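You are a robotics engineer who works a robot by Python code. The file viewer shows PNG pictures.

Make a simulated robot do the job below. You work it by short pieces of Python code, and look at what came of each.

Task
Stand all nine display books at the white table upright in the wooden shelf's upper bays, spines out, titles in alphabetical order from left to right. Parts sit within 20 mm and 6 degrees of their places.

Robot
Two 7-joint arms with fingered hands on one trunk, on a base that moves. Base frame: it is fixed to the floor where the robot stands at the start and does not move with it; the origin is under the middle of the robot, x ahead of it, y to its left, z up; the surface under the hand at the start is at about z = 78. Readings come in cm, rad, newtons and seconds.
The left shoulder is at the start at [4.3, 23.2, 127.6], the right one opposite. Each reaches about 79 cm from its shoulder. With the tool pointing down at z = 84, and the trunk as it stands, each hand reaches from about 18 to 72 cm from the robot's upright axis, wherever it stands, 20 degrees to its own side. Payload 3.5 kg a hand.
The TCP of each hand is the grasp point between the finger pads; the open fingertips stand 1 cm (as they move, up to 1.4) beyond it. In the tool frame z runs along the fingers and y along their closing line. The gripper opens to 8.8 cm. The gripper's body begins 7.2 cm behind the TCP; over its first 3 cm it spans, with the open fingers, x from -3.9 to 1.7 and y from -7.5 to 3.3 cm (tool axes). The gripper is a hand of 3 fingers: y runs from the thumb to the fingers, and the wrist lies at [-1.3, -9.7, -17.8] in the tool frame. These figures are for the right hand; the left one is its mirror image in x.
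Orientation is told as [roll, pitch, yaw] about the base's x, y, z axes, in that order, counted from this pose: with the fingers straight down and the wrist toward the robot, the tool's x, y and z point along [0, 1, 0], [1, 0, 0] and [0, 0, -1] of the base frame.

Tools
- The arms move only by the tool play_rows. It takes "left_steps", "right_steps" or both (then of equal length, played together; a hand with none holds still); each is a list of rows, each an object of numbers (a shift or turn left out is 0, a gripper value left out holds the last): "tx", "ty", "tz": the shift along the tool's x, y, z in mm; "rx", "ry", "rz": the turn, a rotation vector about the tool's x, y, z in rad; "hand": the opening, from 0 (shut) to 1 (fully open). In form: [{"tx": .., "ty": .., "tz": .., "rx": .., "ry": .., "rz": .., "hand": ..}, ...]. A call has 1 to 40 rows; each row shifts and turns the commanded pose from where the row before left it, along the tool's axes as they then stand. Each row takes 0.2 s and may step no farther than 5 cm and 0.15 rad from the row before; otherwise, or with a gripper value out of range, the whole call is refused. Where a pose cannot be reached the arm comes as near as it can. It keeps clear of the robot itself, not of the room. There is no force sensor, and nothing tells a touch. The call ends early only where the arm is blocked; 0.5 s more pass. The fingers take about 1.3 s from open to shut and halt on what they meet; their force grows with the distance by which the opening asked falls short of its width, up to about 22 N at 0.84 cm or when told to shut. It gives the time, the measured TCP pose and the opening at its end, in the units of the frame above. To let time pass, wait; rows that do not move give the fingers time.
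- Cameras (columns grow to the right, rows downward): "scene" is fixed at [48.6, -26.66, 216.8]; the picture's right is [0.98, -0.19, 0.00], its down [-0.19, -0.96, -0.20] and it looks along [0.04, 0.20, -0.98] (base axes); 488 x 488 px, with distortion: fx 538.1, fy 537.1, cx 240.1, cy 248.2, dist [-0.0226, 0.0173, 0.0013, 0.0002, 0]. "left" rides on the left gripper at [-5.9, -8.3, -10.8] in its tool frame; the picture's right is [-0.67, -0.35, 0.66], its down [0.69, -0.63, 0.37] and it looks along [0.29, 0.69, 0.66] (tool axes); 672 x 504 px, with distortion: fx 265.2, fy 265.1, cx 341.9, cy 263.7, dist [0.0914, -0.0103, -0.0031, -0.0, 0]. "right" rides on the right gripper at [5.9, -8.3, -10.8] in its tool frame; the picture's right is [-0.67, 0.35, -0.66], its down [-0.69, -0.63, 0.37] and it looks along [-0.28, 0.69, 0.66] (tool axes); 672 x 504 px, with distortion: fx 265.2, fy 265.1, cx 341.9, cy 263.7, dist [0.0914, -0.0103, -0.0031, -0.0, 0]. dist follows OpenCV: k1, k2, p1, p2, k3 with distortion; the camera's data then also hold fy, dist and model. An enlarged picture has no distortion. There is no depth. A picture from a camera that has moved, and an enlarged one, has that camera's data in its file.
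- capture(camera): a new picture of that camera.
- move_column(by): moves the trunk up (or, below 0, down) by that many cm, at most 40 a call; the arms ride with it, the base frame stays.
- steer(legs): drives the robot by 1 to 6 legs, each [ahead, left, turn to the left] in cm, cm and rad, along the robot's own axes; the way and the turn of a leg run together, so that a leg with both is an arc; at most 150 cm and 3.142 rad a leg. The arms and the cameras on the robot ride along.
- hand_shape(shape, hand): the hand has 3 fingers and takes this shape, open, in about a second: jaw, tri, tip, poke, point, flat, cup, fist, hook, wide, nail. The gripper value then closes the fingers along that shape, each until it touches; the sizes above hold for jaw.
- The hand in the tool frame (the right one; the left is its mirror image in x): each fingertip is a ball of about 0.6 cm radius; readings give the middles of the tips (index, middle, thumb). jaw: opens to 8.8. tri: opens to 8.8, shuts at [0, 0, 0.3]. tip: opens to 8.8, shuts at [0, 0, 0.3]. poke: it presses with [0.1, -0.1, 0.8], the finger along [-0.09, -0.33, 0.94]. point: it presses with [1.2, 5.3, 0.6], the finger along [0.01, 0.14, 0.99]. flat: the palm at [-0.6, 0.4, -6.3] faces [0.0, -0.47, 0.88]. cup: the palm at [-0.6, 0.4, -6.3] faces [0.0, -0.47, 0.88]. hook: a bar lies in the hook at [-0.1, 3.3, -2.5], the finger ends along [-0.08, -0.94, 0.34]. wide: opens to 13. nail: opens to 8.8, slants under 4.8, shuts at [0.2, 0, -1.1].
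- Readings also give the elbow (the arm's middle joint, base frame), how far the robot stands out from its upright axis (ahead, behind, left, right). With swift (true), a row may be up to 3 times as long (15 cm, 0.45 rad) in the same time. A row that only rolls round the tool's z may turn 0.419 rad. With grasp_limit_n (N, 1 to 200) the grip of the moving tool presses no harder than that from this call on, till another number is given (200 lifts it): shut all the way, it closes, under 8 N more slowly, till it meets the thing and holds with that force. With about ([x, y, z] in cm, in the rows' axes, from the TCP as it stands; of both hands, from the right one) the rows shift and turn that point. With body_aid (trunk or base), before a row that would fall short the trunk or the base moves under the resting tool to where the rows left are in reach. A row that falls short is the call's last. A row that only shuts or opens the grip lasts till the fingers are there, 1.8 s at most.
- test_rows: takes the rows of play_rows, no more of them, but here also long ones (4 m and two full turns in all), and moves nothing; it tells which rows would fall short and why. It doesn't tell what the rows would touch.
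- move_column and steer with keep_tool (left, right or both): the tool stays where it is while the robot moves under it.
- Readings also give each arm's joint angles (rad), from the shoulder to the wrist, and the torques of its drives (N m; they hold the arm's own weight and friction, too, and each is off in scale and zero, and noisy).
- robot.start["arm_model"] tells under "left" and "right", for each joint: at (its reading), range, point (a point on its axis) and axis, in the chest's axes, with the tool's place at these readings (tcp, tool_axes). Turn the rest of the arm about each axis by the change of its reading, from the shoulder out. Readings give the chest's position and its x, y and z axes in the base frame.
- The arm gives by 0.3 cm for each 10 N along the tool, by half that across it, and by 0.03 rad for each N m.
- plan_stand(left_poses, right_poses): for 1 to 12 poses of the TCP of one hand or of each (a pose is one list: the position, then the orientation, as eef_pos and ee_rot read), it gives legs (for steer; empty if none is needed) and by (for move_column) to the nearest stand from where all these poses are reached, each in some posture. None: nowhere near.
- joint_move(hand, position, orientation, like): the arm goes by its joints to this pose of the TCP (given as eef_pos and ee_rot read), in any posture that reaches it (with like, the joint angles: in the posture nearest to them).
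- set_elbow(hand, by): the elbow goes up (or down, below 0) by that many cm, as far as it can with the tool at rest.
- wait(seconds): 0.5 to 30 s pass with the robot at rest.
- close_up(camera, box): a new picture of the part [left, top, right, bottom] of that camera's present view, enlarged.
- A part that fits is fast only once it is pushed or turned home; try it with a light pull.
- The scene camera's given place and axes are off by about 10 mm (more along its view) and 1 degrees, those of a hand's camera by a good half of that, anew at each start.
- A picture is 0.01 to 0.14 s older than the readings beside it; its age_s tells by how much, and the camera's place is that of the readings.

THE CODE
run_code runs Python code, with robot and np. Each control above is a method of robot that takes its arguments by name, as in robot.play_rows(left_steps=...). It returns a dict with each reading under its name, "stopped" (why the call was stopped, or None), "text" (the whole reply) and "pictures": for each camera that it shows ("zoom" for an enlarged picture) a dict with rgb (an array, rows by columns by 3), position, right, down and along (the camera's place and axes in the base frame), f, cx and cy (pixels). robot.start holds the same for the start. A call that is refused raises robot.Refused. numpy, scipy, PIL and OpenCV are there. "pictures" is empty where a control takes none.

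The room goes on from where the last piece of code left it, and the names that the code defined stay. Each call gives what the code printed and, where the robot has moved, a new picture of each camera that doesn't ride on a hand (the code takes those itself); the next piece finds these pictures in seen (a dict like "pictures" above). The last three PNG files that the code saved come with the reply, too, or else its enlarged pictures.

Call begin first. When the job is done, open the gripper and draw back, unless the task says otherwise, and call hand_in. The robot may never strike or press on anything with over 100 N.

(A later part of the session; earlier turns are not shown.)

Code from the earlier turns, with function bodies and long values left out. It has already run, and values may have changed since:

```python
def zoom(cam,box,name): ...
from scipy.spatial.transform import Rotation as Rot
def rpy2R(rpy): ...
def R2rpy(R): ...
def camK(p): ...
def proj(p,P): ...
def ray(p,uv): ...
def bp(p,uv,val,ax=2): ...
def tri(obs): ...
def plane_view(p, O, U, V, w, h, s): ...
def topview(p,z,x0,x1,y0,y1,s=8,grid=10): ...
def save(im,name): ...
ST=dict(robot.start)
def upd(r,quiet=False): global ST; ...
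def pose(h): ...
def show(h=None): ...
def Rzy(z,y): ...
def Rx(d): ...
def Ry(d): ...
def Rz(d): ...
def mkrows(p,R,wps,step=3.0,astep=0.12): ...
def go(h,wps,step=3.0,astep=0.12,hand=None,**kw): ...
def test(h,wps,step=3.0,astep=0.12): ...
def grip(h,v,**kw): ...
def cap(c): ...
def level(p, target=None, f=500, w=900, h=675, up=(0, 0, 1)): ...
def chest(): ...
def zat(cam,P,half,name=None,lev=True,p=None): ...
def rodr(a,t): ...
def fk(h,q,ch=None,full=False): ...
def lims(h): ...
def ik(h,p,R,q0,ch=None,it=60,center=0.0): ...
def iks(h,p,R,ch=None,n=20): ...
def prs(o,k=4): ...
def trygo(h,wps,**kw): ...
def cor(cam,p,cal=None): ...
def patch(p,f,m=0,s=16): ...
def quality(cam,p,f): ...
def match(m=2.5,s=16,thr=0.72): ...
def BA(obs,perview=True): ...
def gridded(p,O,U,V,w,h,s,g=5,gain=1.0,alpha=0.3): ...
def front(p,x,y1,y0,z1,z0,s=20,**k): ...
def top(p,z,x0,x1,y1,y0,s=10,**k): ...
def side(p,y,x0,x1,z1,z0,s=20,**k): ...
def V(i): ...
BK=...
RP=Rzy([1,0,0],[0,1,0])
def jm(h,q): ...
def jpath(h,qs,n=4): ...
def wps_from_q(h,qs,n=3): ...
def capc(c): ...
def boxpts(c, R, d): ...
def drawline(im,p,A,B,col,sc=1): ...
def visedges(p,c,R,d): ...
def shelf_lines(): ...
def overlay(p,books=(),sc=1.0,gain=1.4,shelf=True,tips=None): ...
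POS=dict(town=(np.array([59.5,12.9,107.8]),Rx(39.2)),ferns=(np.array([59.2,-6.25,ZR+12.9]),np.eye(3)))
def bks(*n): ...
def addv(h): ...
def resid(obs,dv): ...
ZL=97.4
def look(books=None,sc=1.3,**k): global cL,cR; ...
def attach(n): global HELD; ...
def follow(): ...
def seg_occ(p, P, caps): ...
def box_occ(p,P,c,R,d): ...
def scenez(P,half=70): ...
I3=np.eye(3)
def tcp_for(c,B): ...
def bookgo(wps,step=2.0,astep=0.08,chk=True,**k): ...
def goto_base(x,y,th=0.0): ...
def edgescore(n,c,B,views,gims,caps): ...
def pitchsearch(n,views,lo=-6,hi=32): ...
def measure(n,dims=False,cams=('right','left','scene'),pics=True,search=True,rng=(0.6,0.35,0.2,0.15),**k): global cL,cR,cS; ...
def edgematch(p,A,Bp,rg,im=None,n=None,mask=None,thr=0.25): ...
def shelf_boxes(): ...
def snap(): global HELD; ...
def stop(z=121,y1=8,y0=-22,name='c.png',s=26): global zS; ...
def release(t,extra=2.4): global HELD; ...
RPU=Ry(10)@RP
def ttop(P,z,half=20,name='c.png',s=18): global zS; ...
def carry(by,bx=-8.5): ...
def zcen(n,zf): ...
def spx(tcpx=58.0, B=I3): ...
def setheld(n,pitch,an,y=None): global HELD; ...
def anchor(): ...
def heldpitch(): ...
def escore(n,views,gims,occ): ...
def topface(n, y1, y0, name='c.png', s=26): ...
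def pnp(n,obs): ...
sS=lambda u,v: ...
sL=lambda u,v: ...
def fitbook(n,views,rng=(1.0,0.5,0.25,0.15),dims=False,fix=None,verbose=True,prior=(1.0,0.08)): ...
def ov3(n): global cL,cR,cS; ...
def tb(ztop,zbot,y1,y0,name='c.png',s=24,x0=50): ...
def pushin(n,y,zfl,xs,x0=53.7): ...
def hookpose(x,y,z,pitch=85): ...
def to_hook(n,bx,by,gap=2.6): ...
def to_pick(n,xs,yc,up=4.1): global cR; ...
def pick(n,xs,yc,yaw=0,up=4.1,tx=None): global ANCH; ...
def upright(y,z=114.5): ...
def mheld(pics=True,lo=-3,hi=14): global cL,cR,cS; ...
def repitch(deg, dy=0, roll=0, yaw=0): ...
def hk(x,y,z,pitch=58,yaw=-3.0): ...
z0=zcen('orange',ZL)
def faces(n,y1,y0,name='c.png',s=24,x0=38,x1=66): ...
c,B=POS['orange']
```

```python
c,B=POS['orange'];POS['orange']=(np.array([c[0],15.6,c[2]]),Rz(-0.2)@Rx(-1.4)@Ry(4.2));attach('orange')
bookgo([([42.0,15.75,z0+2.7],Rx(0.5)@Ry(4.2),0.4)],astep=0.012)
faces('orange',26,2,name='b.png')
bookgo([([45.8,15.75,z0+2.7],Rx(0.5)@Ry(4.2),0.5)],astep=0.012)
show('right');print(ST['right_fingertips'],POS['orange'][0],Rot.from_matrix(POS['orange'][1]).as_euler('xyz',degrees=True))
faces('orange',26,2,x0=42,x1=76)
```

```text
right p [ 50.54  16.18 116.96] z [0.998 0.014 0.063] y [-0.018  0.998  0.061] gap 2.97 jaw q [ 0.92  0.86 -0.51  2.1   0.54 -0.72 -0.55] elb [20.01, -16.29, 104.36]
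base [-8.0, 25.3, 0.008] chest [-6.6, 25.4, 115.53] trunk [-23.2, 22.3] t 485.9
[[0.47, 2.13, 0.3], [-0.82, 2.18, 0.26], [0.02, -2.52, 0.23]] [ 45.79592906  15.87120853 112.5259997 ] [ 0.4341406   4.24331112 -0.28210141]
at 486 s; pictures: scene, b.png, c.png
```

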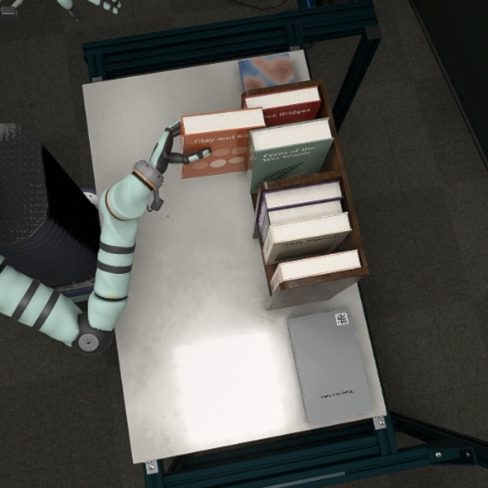

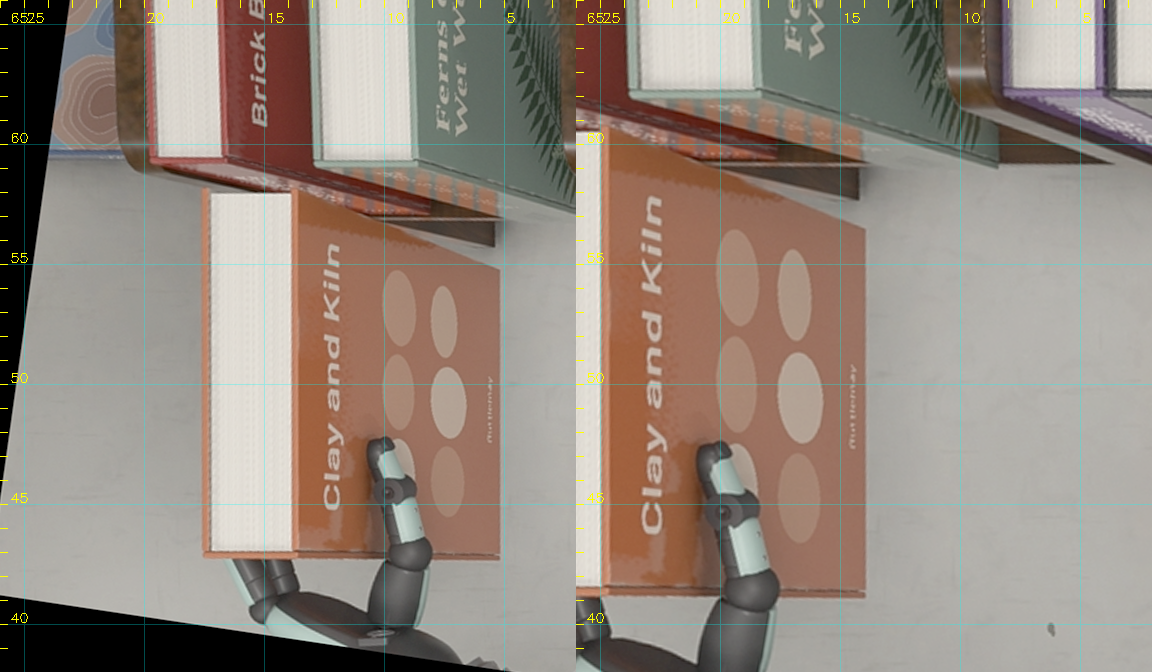

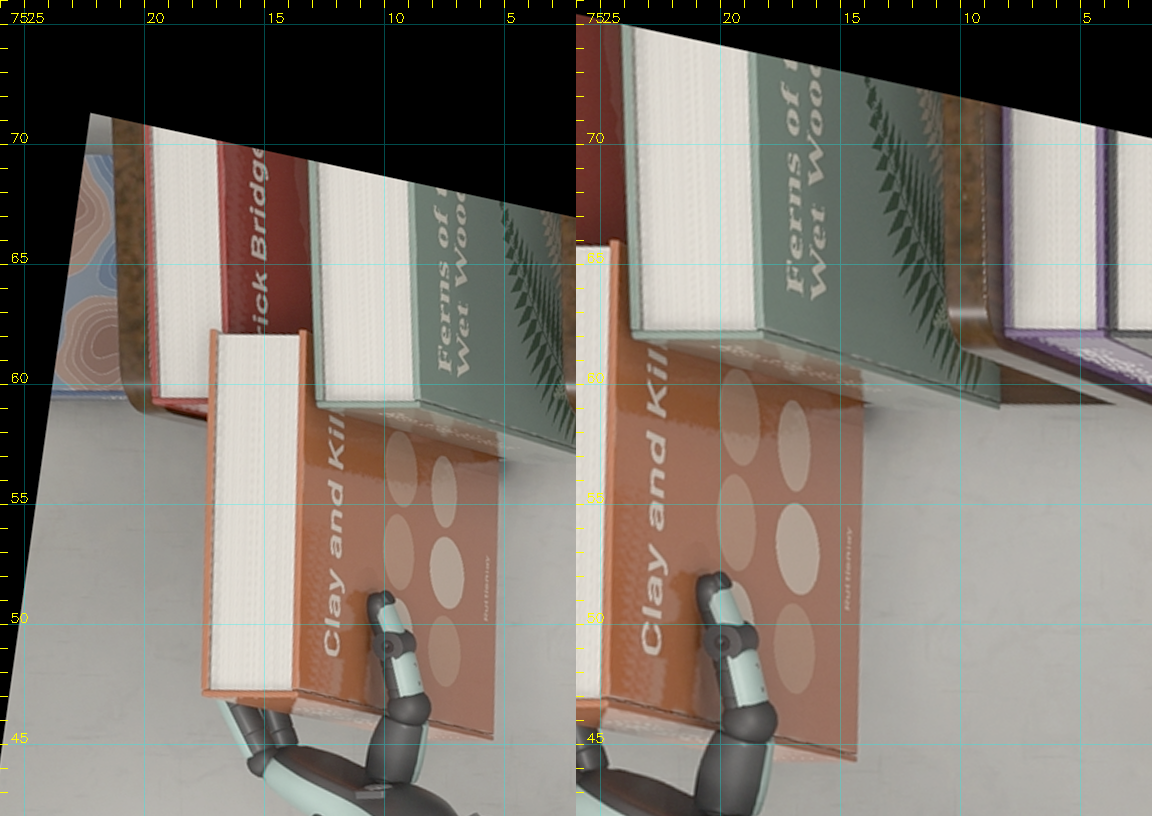

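```python
repitch(1.9,roll=0.8)
bookgo([([45.4,15.7,z0+2.9],Rx(0.1)@Ry(5.5),0.4)],astep=0.012)
faces('orange',26,2,name='b.png',x0=42,x1=70)
bookgo([([48.8,15.7,z0+2.7],Rx(0.1)@Ry(4.5),0.5)],astep=0.012)
show('right');print(ST['right_fingertips'],POS['orange'][0],Rot.from_matrix(POS['orange'][1]).as_euler('xyz',degrees=True))
faces('orange',26,2,x0=42,x1=70);ov3('orange') if False else None
cL=capc('left');z,l=zat('left',[58,16,108],110);save(level(cor('left',z),[58,16,108],f=z['f'],w=700,h=700)['rgb'],'a.png')
```

```text
est [ 45.65  15.93 112.68] [ 1.23  6.15 -0.2 ]
right p [ 53.7   16.05 116.92] z [0.995 0.023 0.092] y [-0.026  0.999  0.037] gap 2.99 jaw q [ 0.98  0.86 -0.56  1.98  0.53 -0.6  -0.62] elb [21.32, -16.06, 104.97]
base [-8.0, 25.3, 0.008] chest [-6.57, 25.4, 115.53] trunk [-23.2, 22.3] t 488.5
[[0.47, 2.13, 0.3], [-0.82, 2.18, 0.26], [0.1, -2.57, 0.16]] [ 48.94177895  15.66770254 112.50693972] [-0.11208105  4.45517801  0.05619892]
at 488 s; pictures: scene, b.png, c.png, a.png
```

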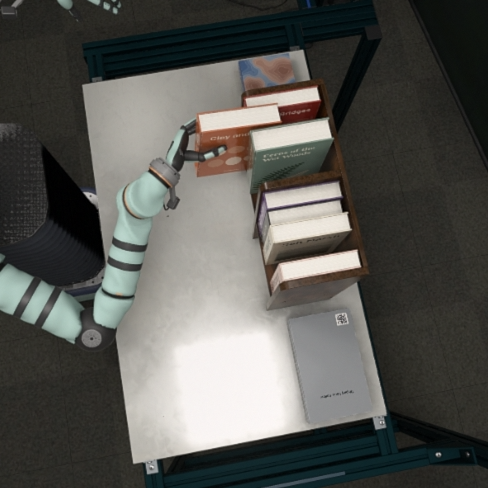

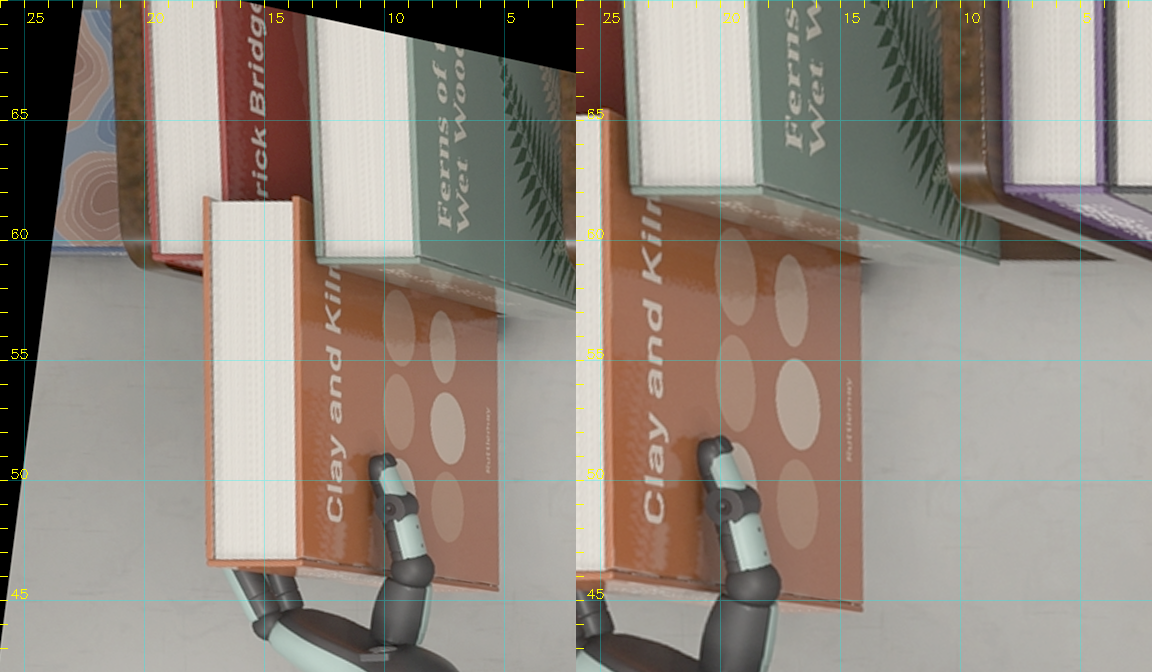

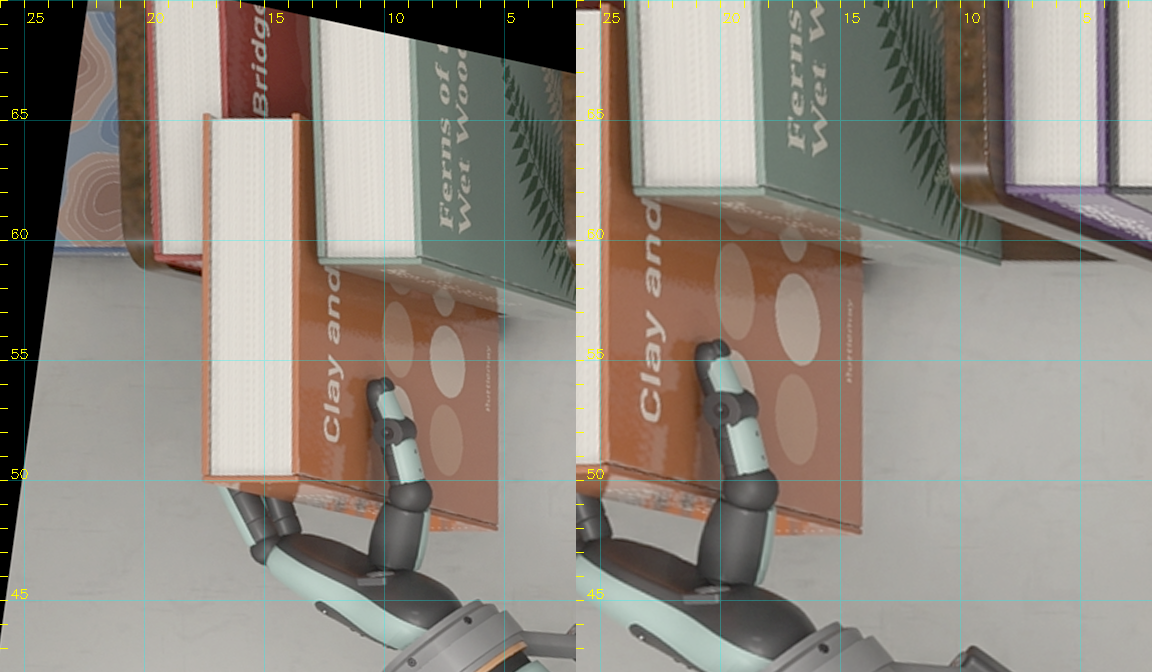

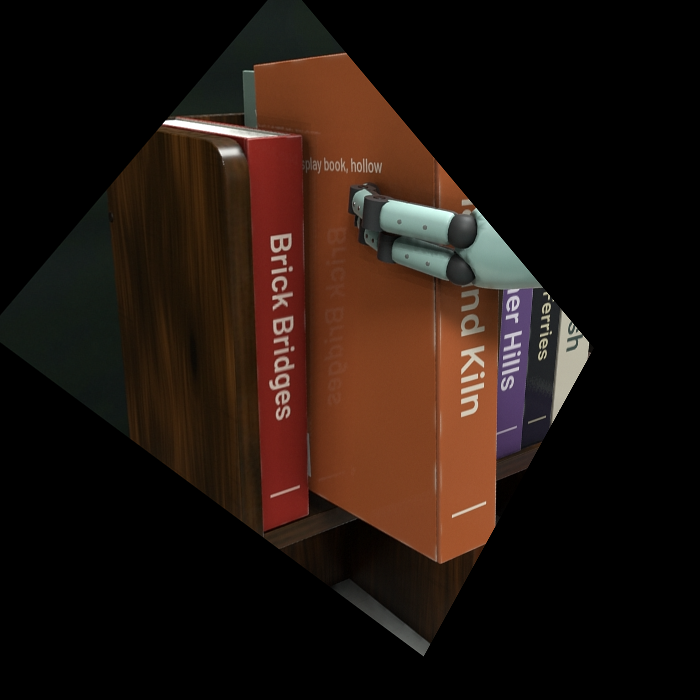

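```python
repitch(0.35,roll=1.1,dy=0.05)
bookgo([([spx(57.6,Ry(3)),15.72,z0+1.9],Ry(3),0.6),([spx(58.0),15.72,z0+0.6],I3,0.4),([spx(58.0),15.72,z0-0.1],I3,0.25)],astep=0.015)
show('right');print(POS['orange'][0],Rot.from_matrix(POS['orange'][1]).as_euler('xyz',degrees=True))
ov3('orange');tb(ZL+24.95,ZL,26,1)
```

```text
est [ 48.91  15.8  112.53] [0.99 4.8  0.15]
right p [ 57.94  16.03 114.63] z [0.985 0.019 0.172] y [-0.022  1.     0.014] gap 2.96 jaw q [ 0.98  0.79 -0.6   1.78  0.39 -0.38 -0.75] elb [21.83, -14.3, 103.91]
base [-8.0, 25.3, 0.008] chest [-6.58, 25.42, 115.53] trunk [-23.2, 22.3] t 491.4
[ 53.52632167  15.71360647 109.87038321] [-0.20889778  0.13190261 -0.25066112]
at 491 s; pictures: scene, a.png, b.png, c.png
```

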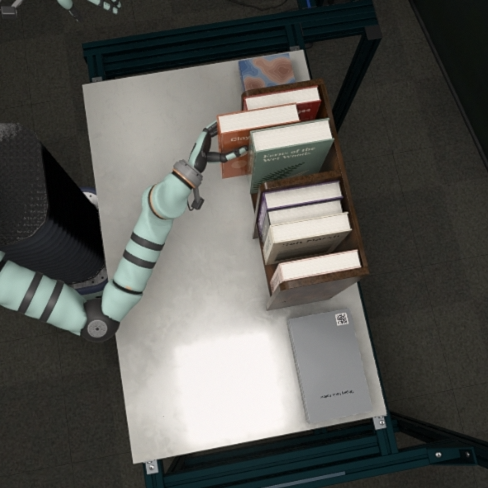

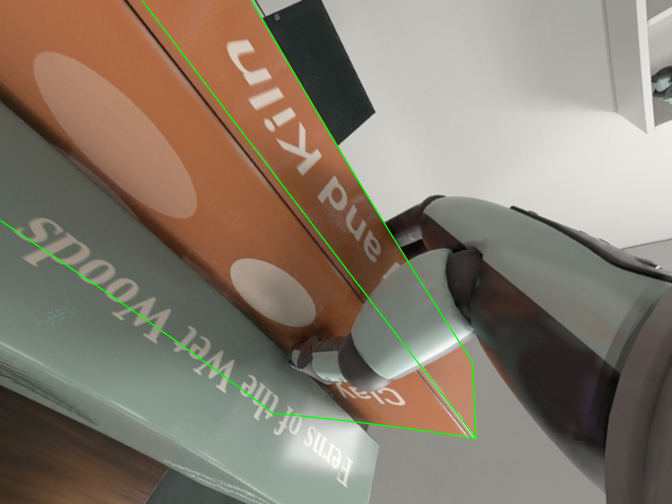

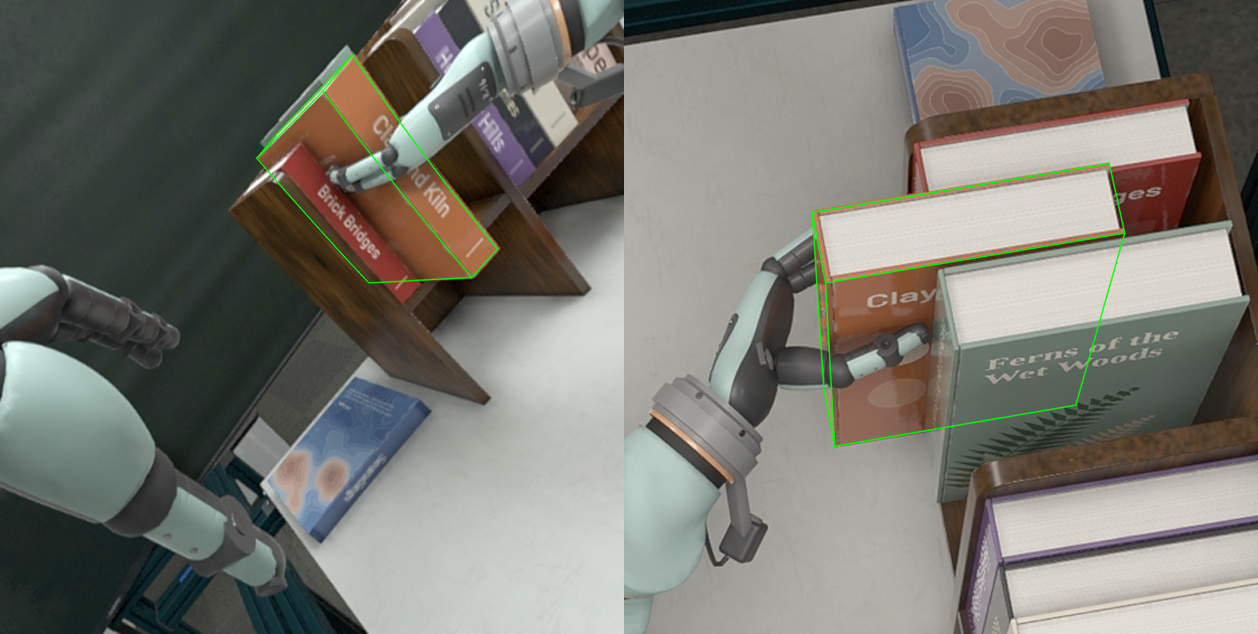

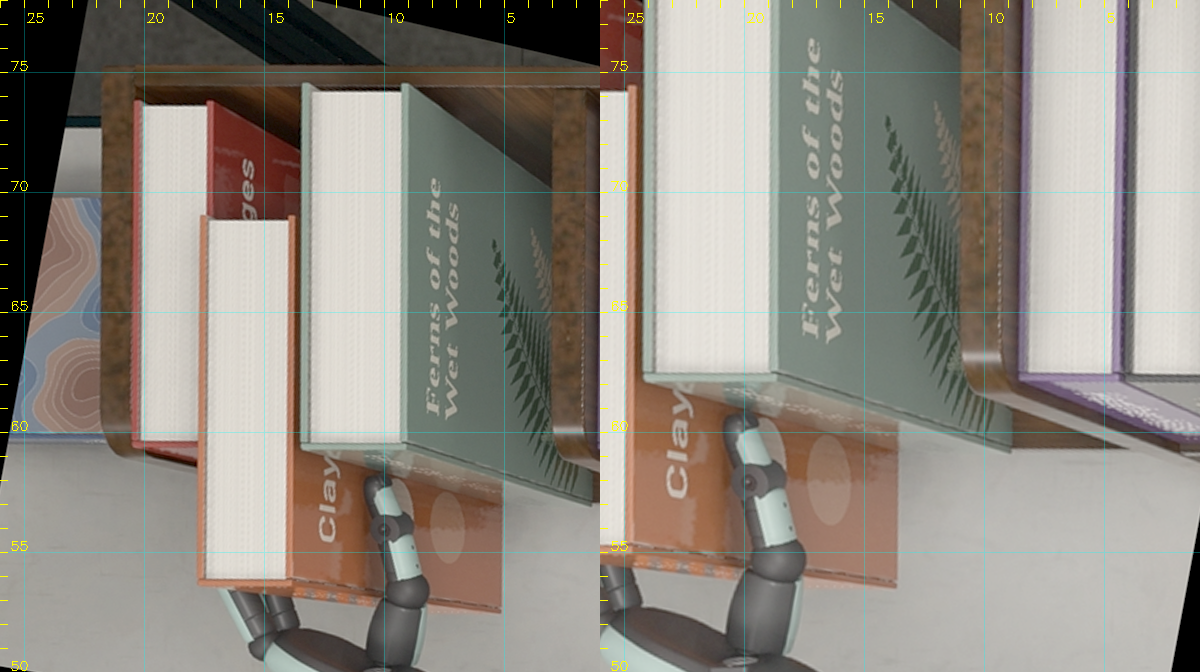

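```python
release(3.9,2.0)
pushin('orange',15.6,ZL,59.3,x0=53.55)
tb(ZL+24.95,ZL,26,1);look(bks('orange'),shelf=False)
```

```text
pushed to [58.09, 15.61, 102.34]
at 502 s; pictures: scene, c.png, a.png, b.png
```

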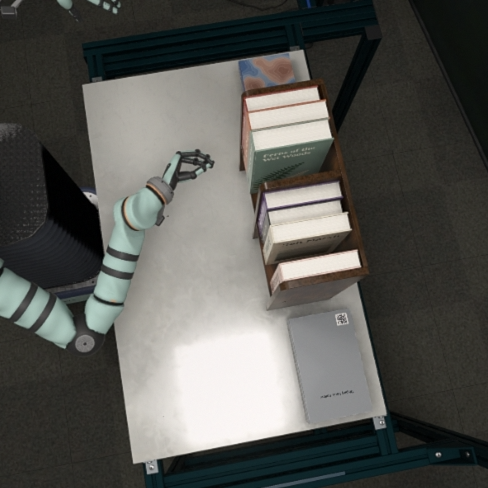

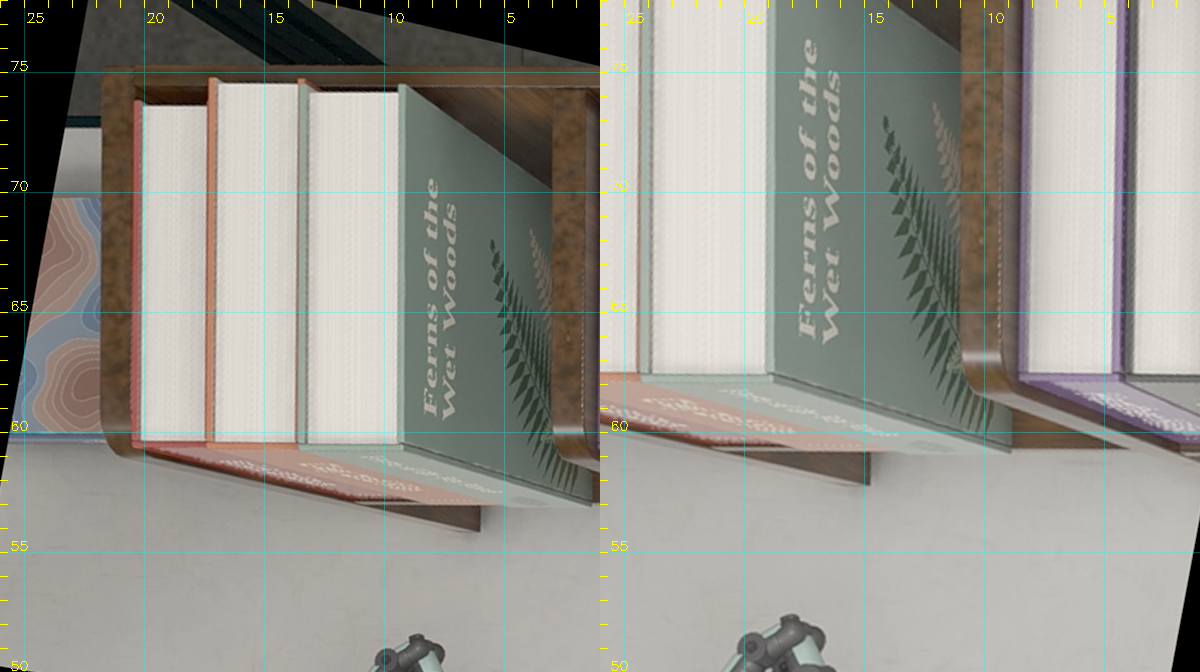

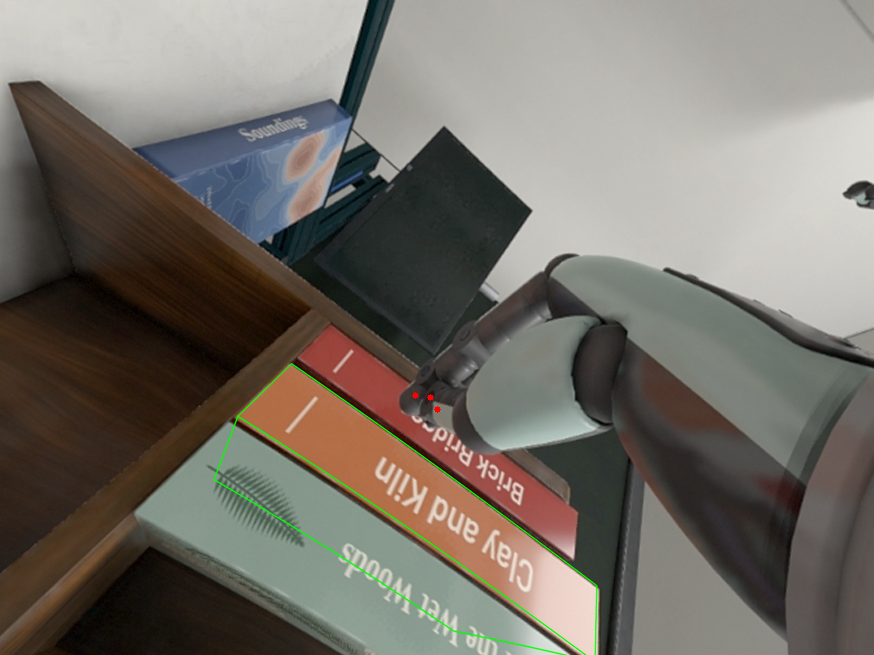

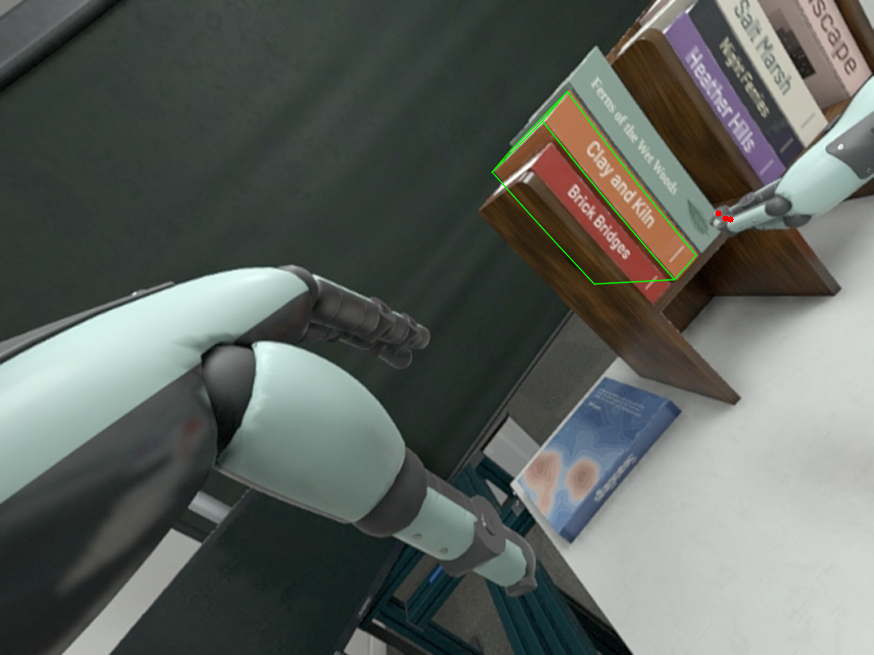

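```python
POS['orange']=(np.array([59.3,15.4,z0]),I3)
b=ST['robot x, y, heading']
assert trygo('right',[([46,12,104],RPU,3),([43,3,103],Ry(55)@RP,3)],hand=1.0)
goto_base(-14,-24)
upd(robot.move_column(by=-8))
show();print(ST['stands out'])
Sa=zoom('scene',[0,270,190,460],'a.png');ba=ST['robot x, y, heading']
upd(robot.steer(legs=[[6,0,0]]))
Sb=zoom('scene',[0,270,190,460],'b.png');bb=ST['robot x, y, heading'];print(ba,bb)
```

```text
left p [ 27.53  -4.93 111.52] z [ 0.458 -0.159 -0.875] y [ 0.833 -0.267  0.485] gap 8.76 jaw q [ 0.51  1.89  0.48  2.52 -2.08  1.18 -2.35] elb [-0.95, 27.03, 116.96]
right p [ 36.54 -47.67  95.28] z [ 0.57  -0.005 -0.822] y [ 0.006  1.    -0.002] gap 8.31 jaw q [ 0.88  1.53 -0.44  2.15  1.98 -0.98 -0.67] elb [6.4, -76.64, 106.81]
base [-14.23, -24.68, 0.001] chest [-9.6, -24.8, 106.62] trunk [-15.1, 30.4] t 509.7
[52.5, 25.9, 58.4, 58.8]
[-14.23, -24.68, 0.001] [-7.87, -24.79, 0.01]
at 511 s; pictures: scene, a.png, b.png
```

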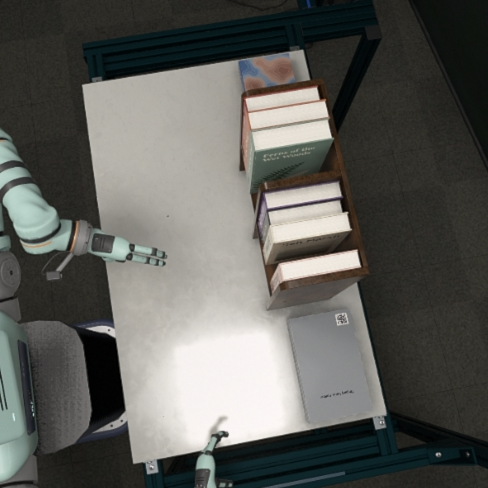

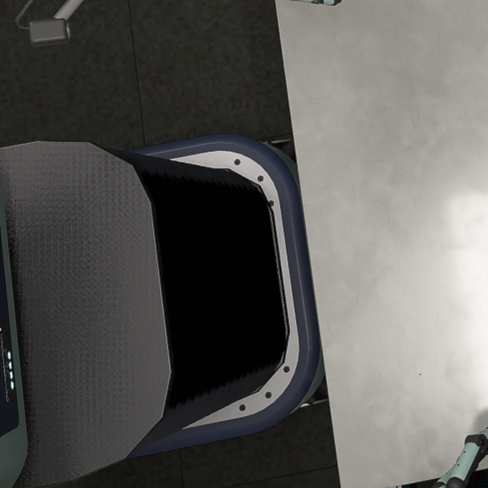

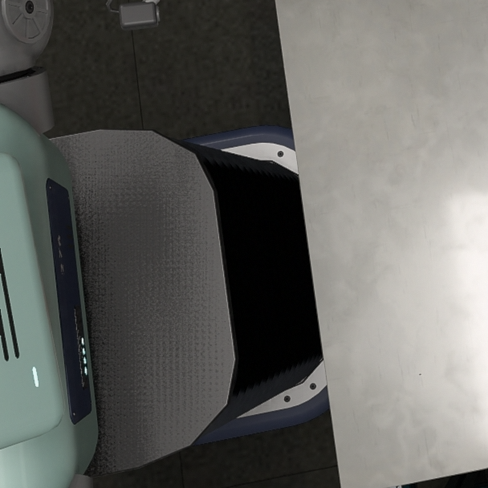

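```python
A=cor('scene',Sa);Bq=cor('scene',Sb);Bq['position']=Bq['position']+np.array([ba[0]-bb[0],ba[1]-bb[1],0])
X=tri([(A,(171,373)),(Bq,(235,358))]);print(X)
poly=bp(cor('scene',Sb),[(152,130),(196,154),(214,190),(235,358),(227,402),(190,446),(140,464),(100,130)],78)-[bb[0],bb[1],0];print(poly.round(1))
for th in (0,30,40,50,60): print(th,(poly@Rz(th).T)[:,0].max().round(1))
c,C=chest();rel=c-np.array([bb[0],bb[1],0])
for th in (30,40,50):
    ch=(np.array([-3,-26,0])+Rz(th)@rel,Rz(th)@C)
    for pit in (72,82):
        q,e,a=ik('right',np.array([82.2,-33.1,80.3]),Rz(-3)@Ry(pit)@RP,[1.1,0.75,-1.05,1.0,2.2,-1.25,-1.05],ch,100,0.3);print(th,pit,q.round(2),round(e,2),round(a,3),fk('right',q,ch,True)[2][3].round(0))
```

```text
(array([  4.59, -33.23,  75.71]), [0.17, 0.17])
[[ 14.2  15.1  78. ]
 [ 18.2  11.9  78. ]
 [ 19.5   8.   78. ]
 [ 19.4  -8.3  78. ]
 [ 18.1 -12.2  78. ]
 [ 14.1 -15.5  78. ]
 [  9.3 -16.3  78. ]
 [  9.1  16.   78. ]]
0 19.5
30 21.8
40 21.7
50 21.0
60 20.5
30 72 [ 1.37  0.81  0.37  0.15  1.2  -1.47 -1.36] 1.2 0.006 [ 48. -42. 103.]
30 82 [ 1.41  0.84  0.31  0.08  1.26 -1.6  -1.23] 4.04 0.038 [ 48. -42. 104.]
40 72 [ 0.98  1.01  0.24  0.53  1.64 -1.57 -1.16] 0.0 0.0 [ 49. -43.  98.]
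40 82 [ 1.23  1.02  0.55  0.16  1.25 -1.7  -1.21] 2.07 0.015 [ 50. -40. 103.]
50 72 [ 0.59  1.14  0.47  0.7   1.79 -1.61 -1.1 ] 0.0 0.0 [ 49. -43.  96.]
50 82 [ 1.03  1.22  0.63  0.11  1.39 -1.74 -1.25] 1.2 0.006 [ 52. -38. 103.]
at 511 s; pictures: none, as the robot has not moved
```

```python
goto_base(-8,-26,np.radians(50));show('right')
goto_base(-4.2,-26,np.radians(50));show()
zoom('scene',[0,230,230,460],'a.png')
print(test('right',[hk(48,-33,92,60),hk(74,-33.1,88,68),hk(80.3,-33.1,85.3,68),hk(82.2,-33.1,80.5,68)]))
```

```text
right p [42.93 -2.84 95.05] z [ 0.376  0.424 -0.824] y [-0.748  0.664  0.   ] gap 8.31 jaw q [ 0.88  1.52 -0.44  2.15  1.98 -0.98 -0.67] elb [44.82, -44.77, 106.76]
base [-7.69, -25.92, 0.855] chest [-4.68, -22.56, 106.82] trunk [-15.0, 30.4] t 513.7
left p [  7.52  18.77 111.54] z [ 0.412  0.247 -0.877] y [0.743 0.466 0.48 ] gap 8.76 jaw q [ 0.51  1.9   0.48  2.51 -2.08  1.18 -2.35] elb [-35.44, 17.21, 116.83]
right p [45.92 -1.95 95.02] z [ 0.367  0.43  -0.825] y [-0.761  0.649 -0.   ] gap 8.31 jaw q [ 0.87  1.52 -0.44  2.15  1.98 -0.98 -0.67] elb [48.97, -43.79, 106.71]
base [-3.95, -25.97, 0.869] chest [-1.27, -22.45, 106.74] trunk [-15.0, 30.4] t 515.1
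right hand would fall short: row 8, 9, 11 (row 8: joint 1, 4 at its end (1 is at the shoulder); short by 1.0 cm and 0.035 rad; another posture of the arm reaches the last pose; with body_aid the robot looks for a place from which the rows are in reach)
right fingertips at the last pose, as now bent (base frame): [[82.1, -28.1, 80.1], [83.5, -28.1, 80.6], [82.0, -38.1, 80.4]]
at 515 s; pictures: scene, a.png
```

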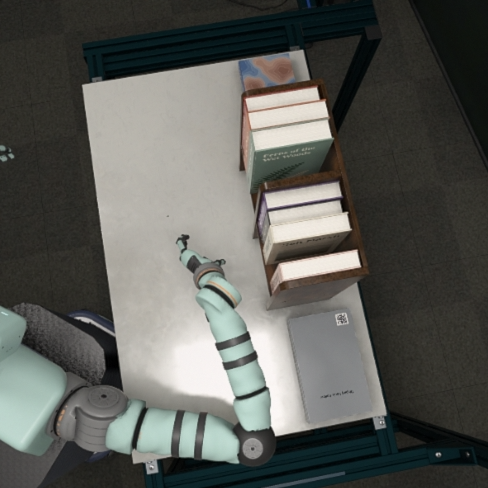

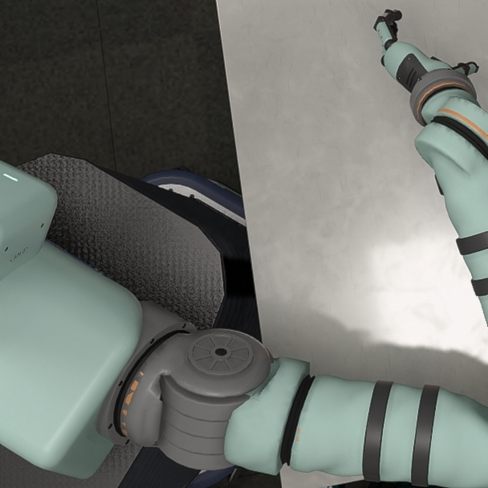

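```python
d68=np.array([np.cos(np.radians(68)),0,-np.sin(np.radians(68))]);P=np.array([82.1,-33.1,80.7])
w=[hk(50,-16,94,55,30),hk(56,-27,92,60,10),hk(66,-33.1,90,66),hk(*(P-5*d68),68)]
print(test('right',w+[hk(*P,68),hk(62,-33.1,80.7,68)]))
if trygo('right',w,step=2.5,astep=0.1):
    show('right');look(bks('grey'));ttop([74,-33],82.2,15,s=22)
```

```text
every row is in reach
right fingertips at the last pose, as now bent (base frame): [[61.9, -28.1, 80.2], [63.3, -28.1, 80.7], [61.8, -38.0, 80.5]]
right p [ 80.21 -33.    85.46] z [ 0.374 -0.015 -0.927] y [0.048 0.999 0.003] gap 8.31 jaw q [ 0.36  1.36  0.22  0.93  2.12 -1.37 -1.04] elb [45.84, -48.44, 99.98]
base [-3.97, -25.97, 0.869] chest [-1.36, -22.74, 106.89] trunk [-15.0, 30.4] t 521.4
at 521 s; pictures: scene, a.png, b.png, c.png
```

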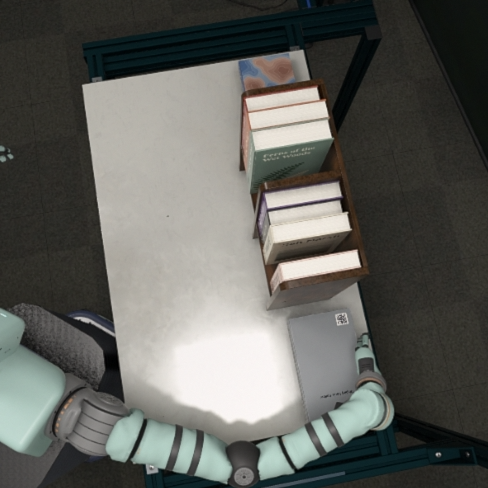

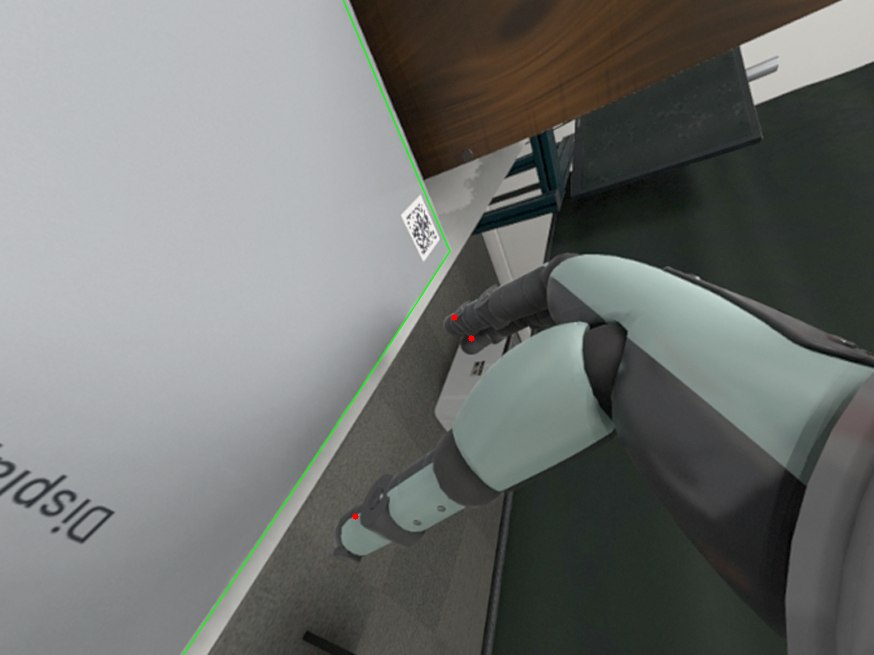

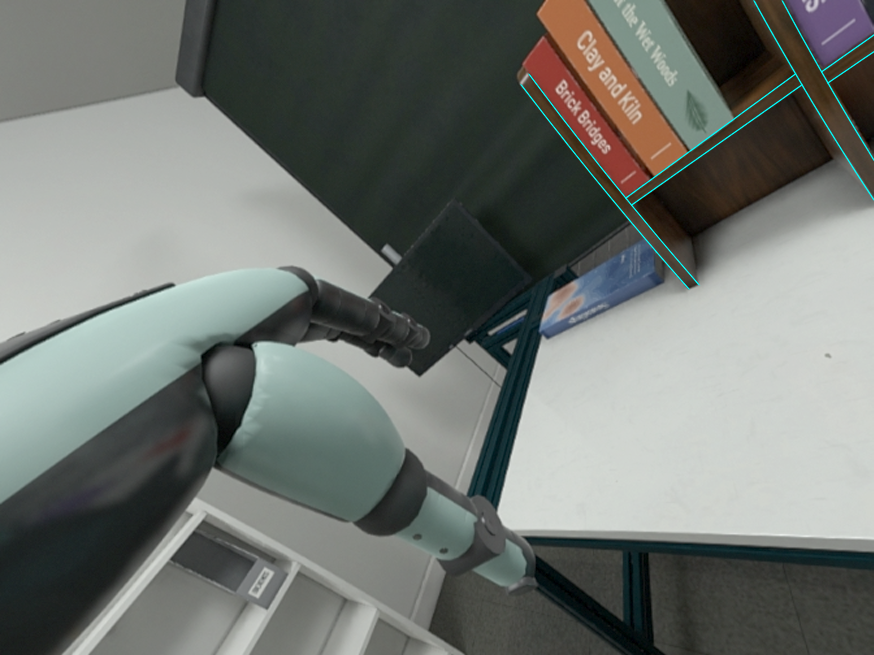

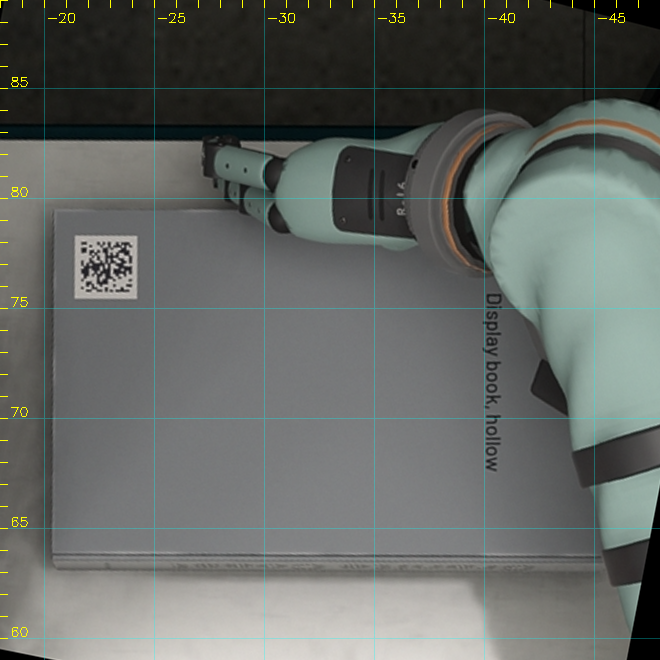

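```python
trygo('right',[hk(*P,68)+(0.9,)]);print(ST['right_eef_pos'],ST['right_fingertips'],ST['right_joint torques'])
trygo('right',[hk(78,-33.1,80.7,68)+(0.7,),hk(70,-33.0,80.3,82)+(0.9,),hk(61,-32.9,80.2,85,-2.6)+(0.9,)]);print(ST['right_eef_pos'],ST['right_fingertips'],ST['right_joint torques'])
show('right');ttop([55,-33],82.2,16,s=22)
```

```text
[82.19, -33.1, 80.52] [[0.46, 4.95, 0.18], [-0.98, 4.93, 0.31], [0.08, -4.98, 0.16]] [7.0, 10.41, 4.38, 1.92, 0.21, 0.24, -0.01]
[61.08, -32.94, 80.42] [[0.48, 5.0, 0.21], [-0.98, 4.93, 0.31], [0.08, -4.98, 0.16]] [1.21, 7.12, 8.07, 0.62, 0.36, 0.1, -0.1]
right p [ 61.08 -32.94  80.42] z [ 0.081 -0.007 -0.997] y [ 0.048  0.999 -0.003] gap 8.32 jaw q [-0.43  1.25  0.59  1.71  2.17 -1.23 -0.63] elb [36.96, -59.25, 100.53]
base [-3.97, -25.97, 0.869] chest [-1.45, -22.71, 107.02] trunk [-15.0, 30.4] t 528.7
at 529 s; pictures: scene, c.png
```

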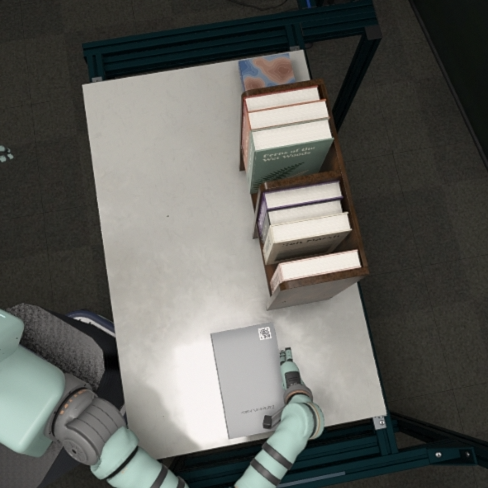

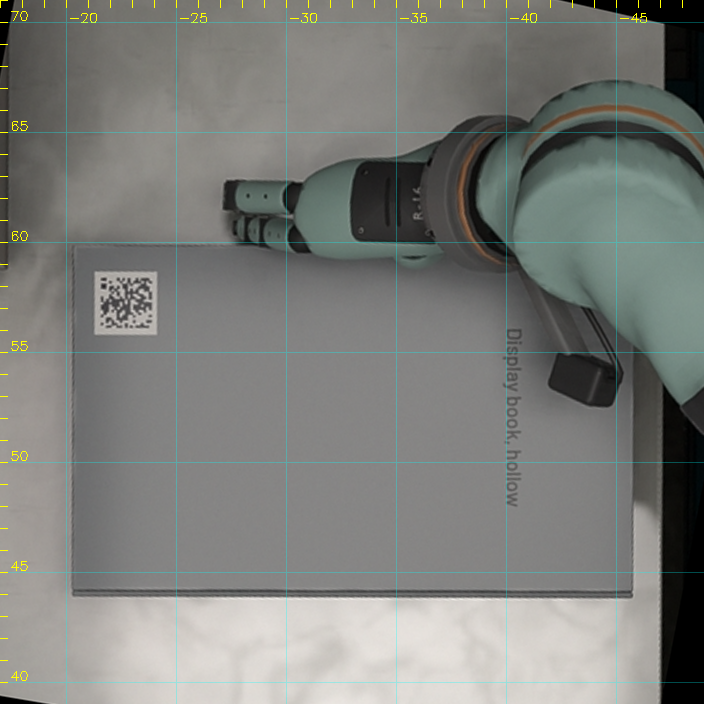

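```python
def base_keep(x,y,th,h='right'):
    bx,by,bt=ST['robot x, y, heading'];d=Rz(-np.degrees(bt))@np.array([x-bx,y-by,0])
    upd(robot.steer(legs=[[float(d[0]),float(d[1]),float(th-bt)]],keep_tool=h))
go('right',[hookpose(62,-32.9,80.4)+(0.6,)])
base_keep(-14,-24,np.radians(50));show('right')
trygo('right',[hookpose(46,-32.9,80.2)+(0.9,),hookpose(47.2,-32.9,80.4)+(0.6,),hookpose(47.2,-32.9,86)+(2,)])
base_keep(-16,-20,np.radians(50));
bx,by,bt=ST['robot x, y, heading']
upd(robot.steer(legs=[[0,0,float(-bt)]],keep_tool='right'));show()
ttop([38,-33],82.2,16,s=22)
```

```text
right p [ 62.05 -33.02  80.36] z [ 0.086 -0.007 -0.996] y [ 0.042  0.999 -0.003] gap 8.32 jaw q [ 0.07  1.35  0.28  1.09  2.34 -1.48 -0.86] elb [33.44, -50.39, 99.64]
base [-14.28, -24.02, 0.874] chest [-11.38, -20.74, 107.01] trunk [-15.2, 30.2] t 532.1
left p [  5.8   20.88 111.38] z [ 0.458  0.144 -0.877] y [0.831 0.282 0.48 ] gap 8.76 jaw q [ 0.5   1.9   0.47  2.52 -2.09  1.16 -2.34] elb [-36.24, 29.1, 117.57]
right p [ 47.31 -33.1   86.  ] z [ 0.083 -0.013 -0.996] y [ 0.046  0.999 -0.009] gap 8.31 jaw q [-0.23  1.52  0.41  1.72  2.35 -1.24 -0.64] elb [22.36, -59.03, 105.55]
base [-16.15, -20.31, 0.637] chest [-12.28, -17.44, 106.93] trunk [-15.2, 30.2] t 541.5
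at 541 s; pictures: scene, c.png
```

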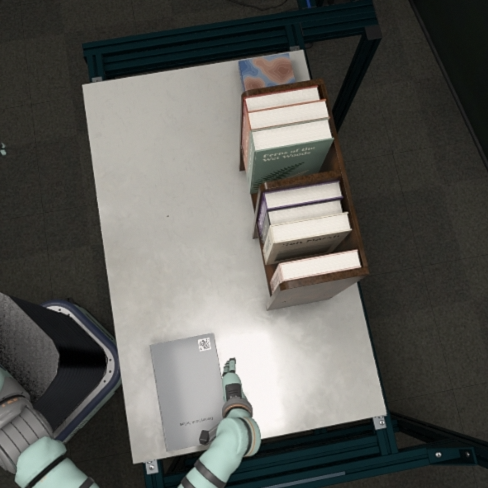

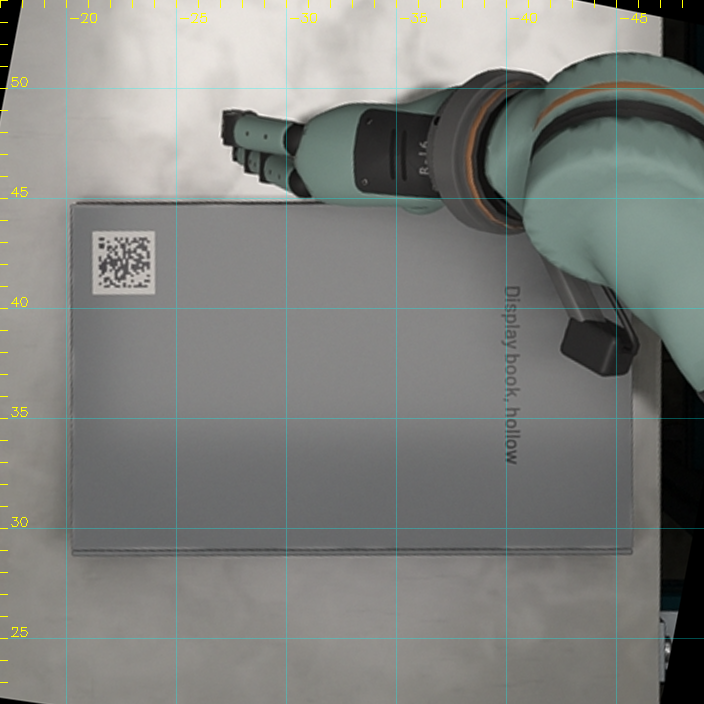

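```python
upd(robot.move_column(by=8))
assert trygo('right',[hk(42,-10,95,70,25)+(3,)])
goto_base(-14,-12,0);show()
BK['grey']=[15.9,4.0,25.5]
assert trygo('right',[hookpose(44,-33,90)+(3,),hookpose(47,-33,86)+(2,),hookpose(47,-33,80.1)+(1.0,)])
trygo('right',[hookpose(32.2,-33,80.1)+(0.8,)]);print(ST['right_eef_pos'],ST['right_fingertips'])
ttop([24,-33],82.2,16,s=22)
```

```text
left p [ 30.38   7.48 119.4 ] z [ 0.453 -0.152 -0.878] y [ 0.839 -0.26   0.478] gap 8.76 jaw q [ 0.37  2.18  0.26  2.44 -2.07  0.74 -2.07] elb [-5.01, 34.98, 133.18]
right p [ 41.33 -39.14  95.04] z [ 0.333 -0.064 -0.941] y [0.197 0.98  0.003] gap 8.31 jaw q [ 0.7   1.11 -0.35  1.8   1.9  -1.38 -0.52] elb [9.68, -61.03, 105.59]
base [-11.15, -12.68, 0.009] chest [-10.2, -12.95, 115.41] trunk [-23.2, 22.3] t 548.3
[32.28, -33.14, 79.92] [[0.51, 4.89, 0.23], [-0.98, 4.93, 0.31], [0.08, -4.98, 0.16]]
at 556 s; pictures: scene, c.png
```

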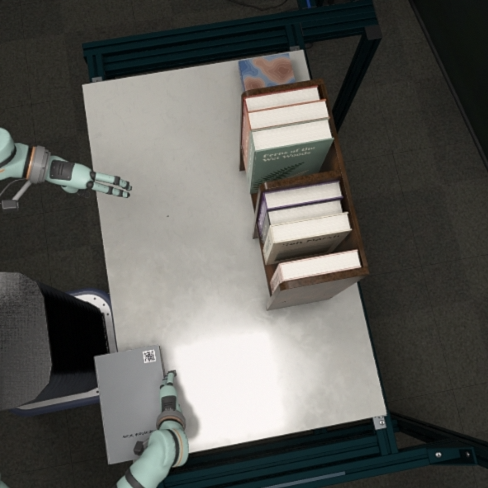

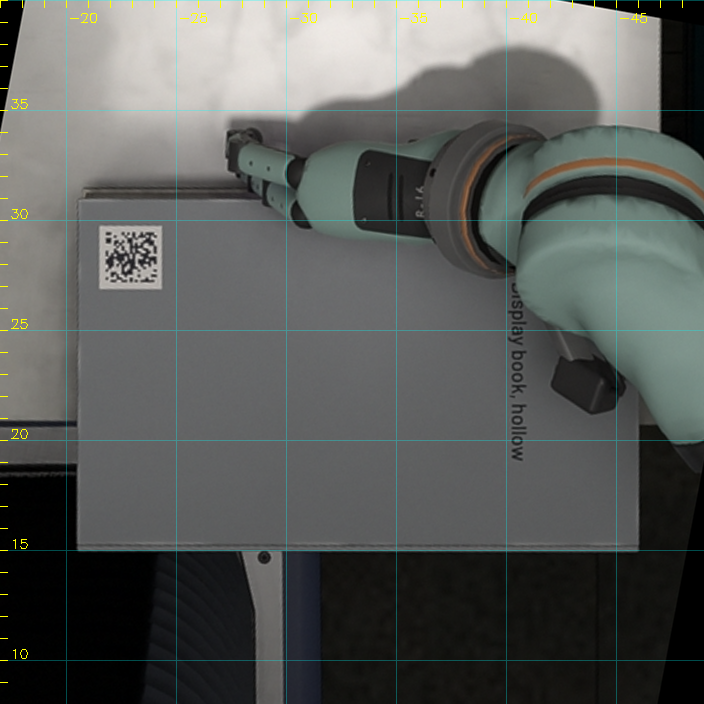

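```python
trygo('right',[hookpose(31.2,-33.1,80.0)+(0.5,)])
BK['grey']=[16.0,4.0,25.5]
to_pick('grey',13.9,-33.25,up=4.9)
```

```text
right p [  9.45 -38.26  80.23] z [ 1.    -0.005  0.004] y [-0.004  0.     1.   ] gap 7.05 jaw q [-0.07  0.32 -0.26  1.8   0.27  1.01 -0.67] elb [-35.23, -47.05, 78.19]
base [-36.35, -13.97, 0.002] chest [-32.2, -13.92, 107.04] trunk [-15.3, 30.2] t 567.8
at 568 s; pictures: scene, c.png
```

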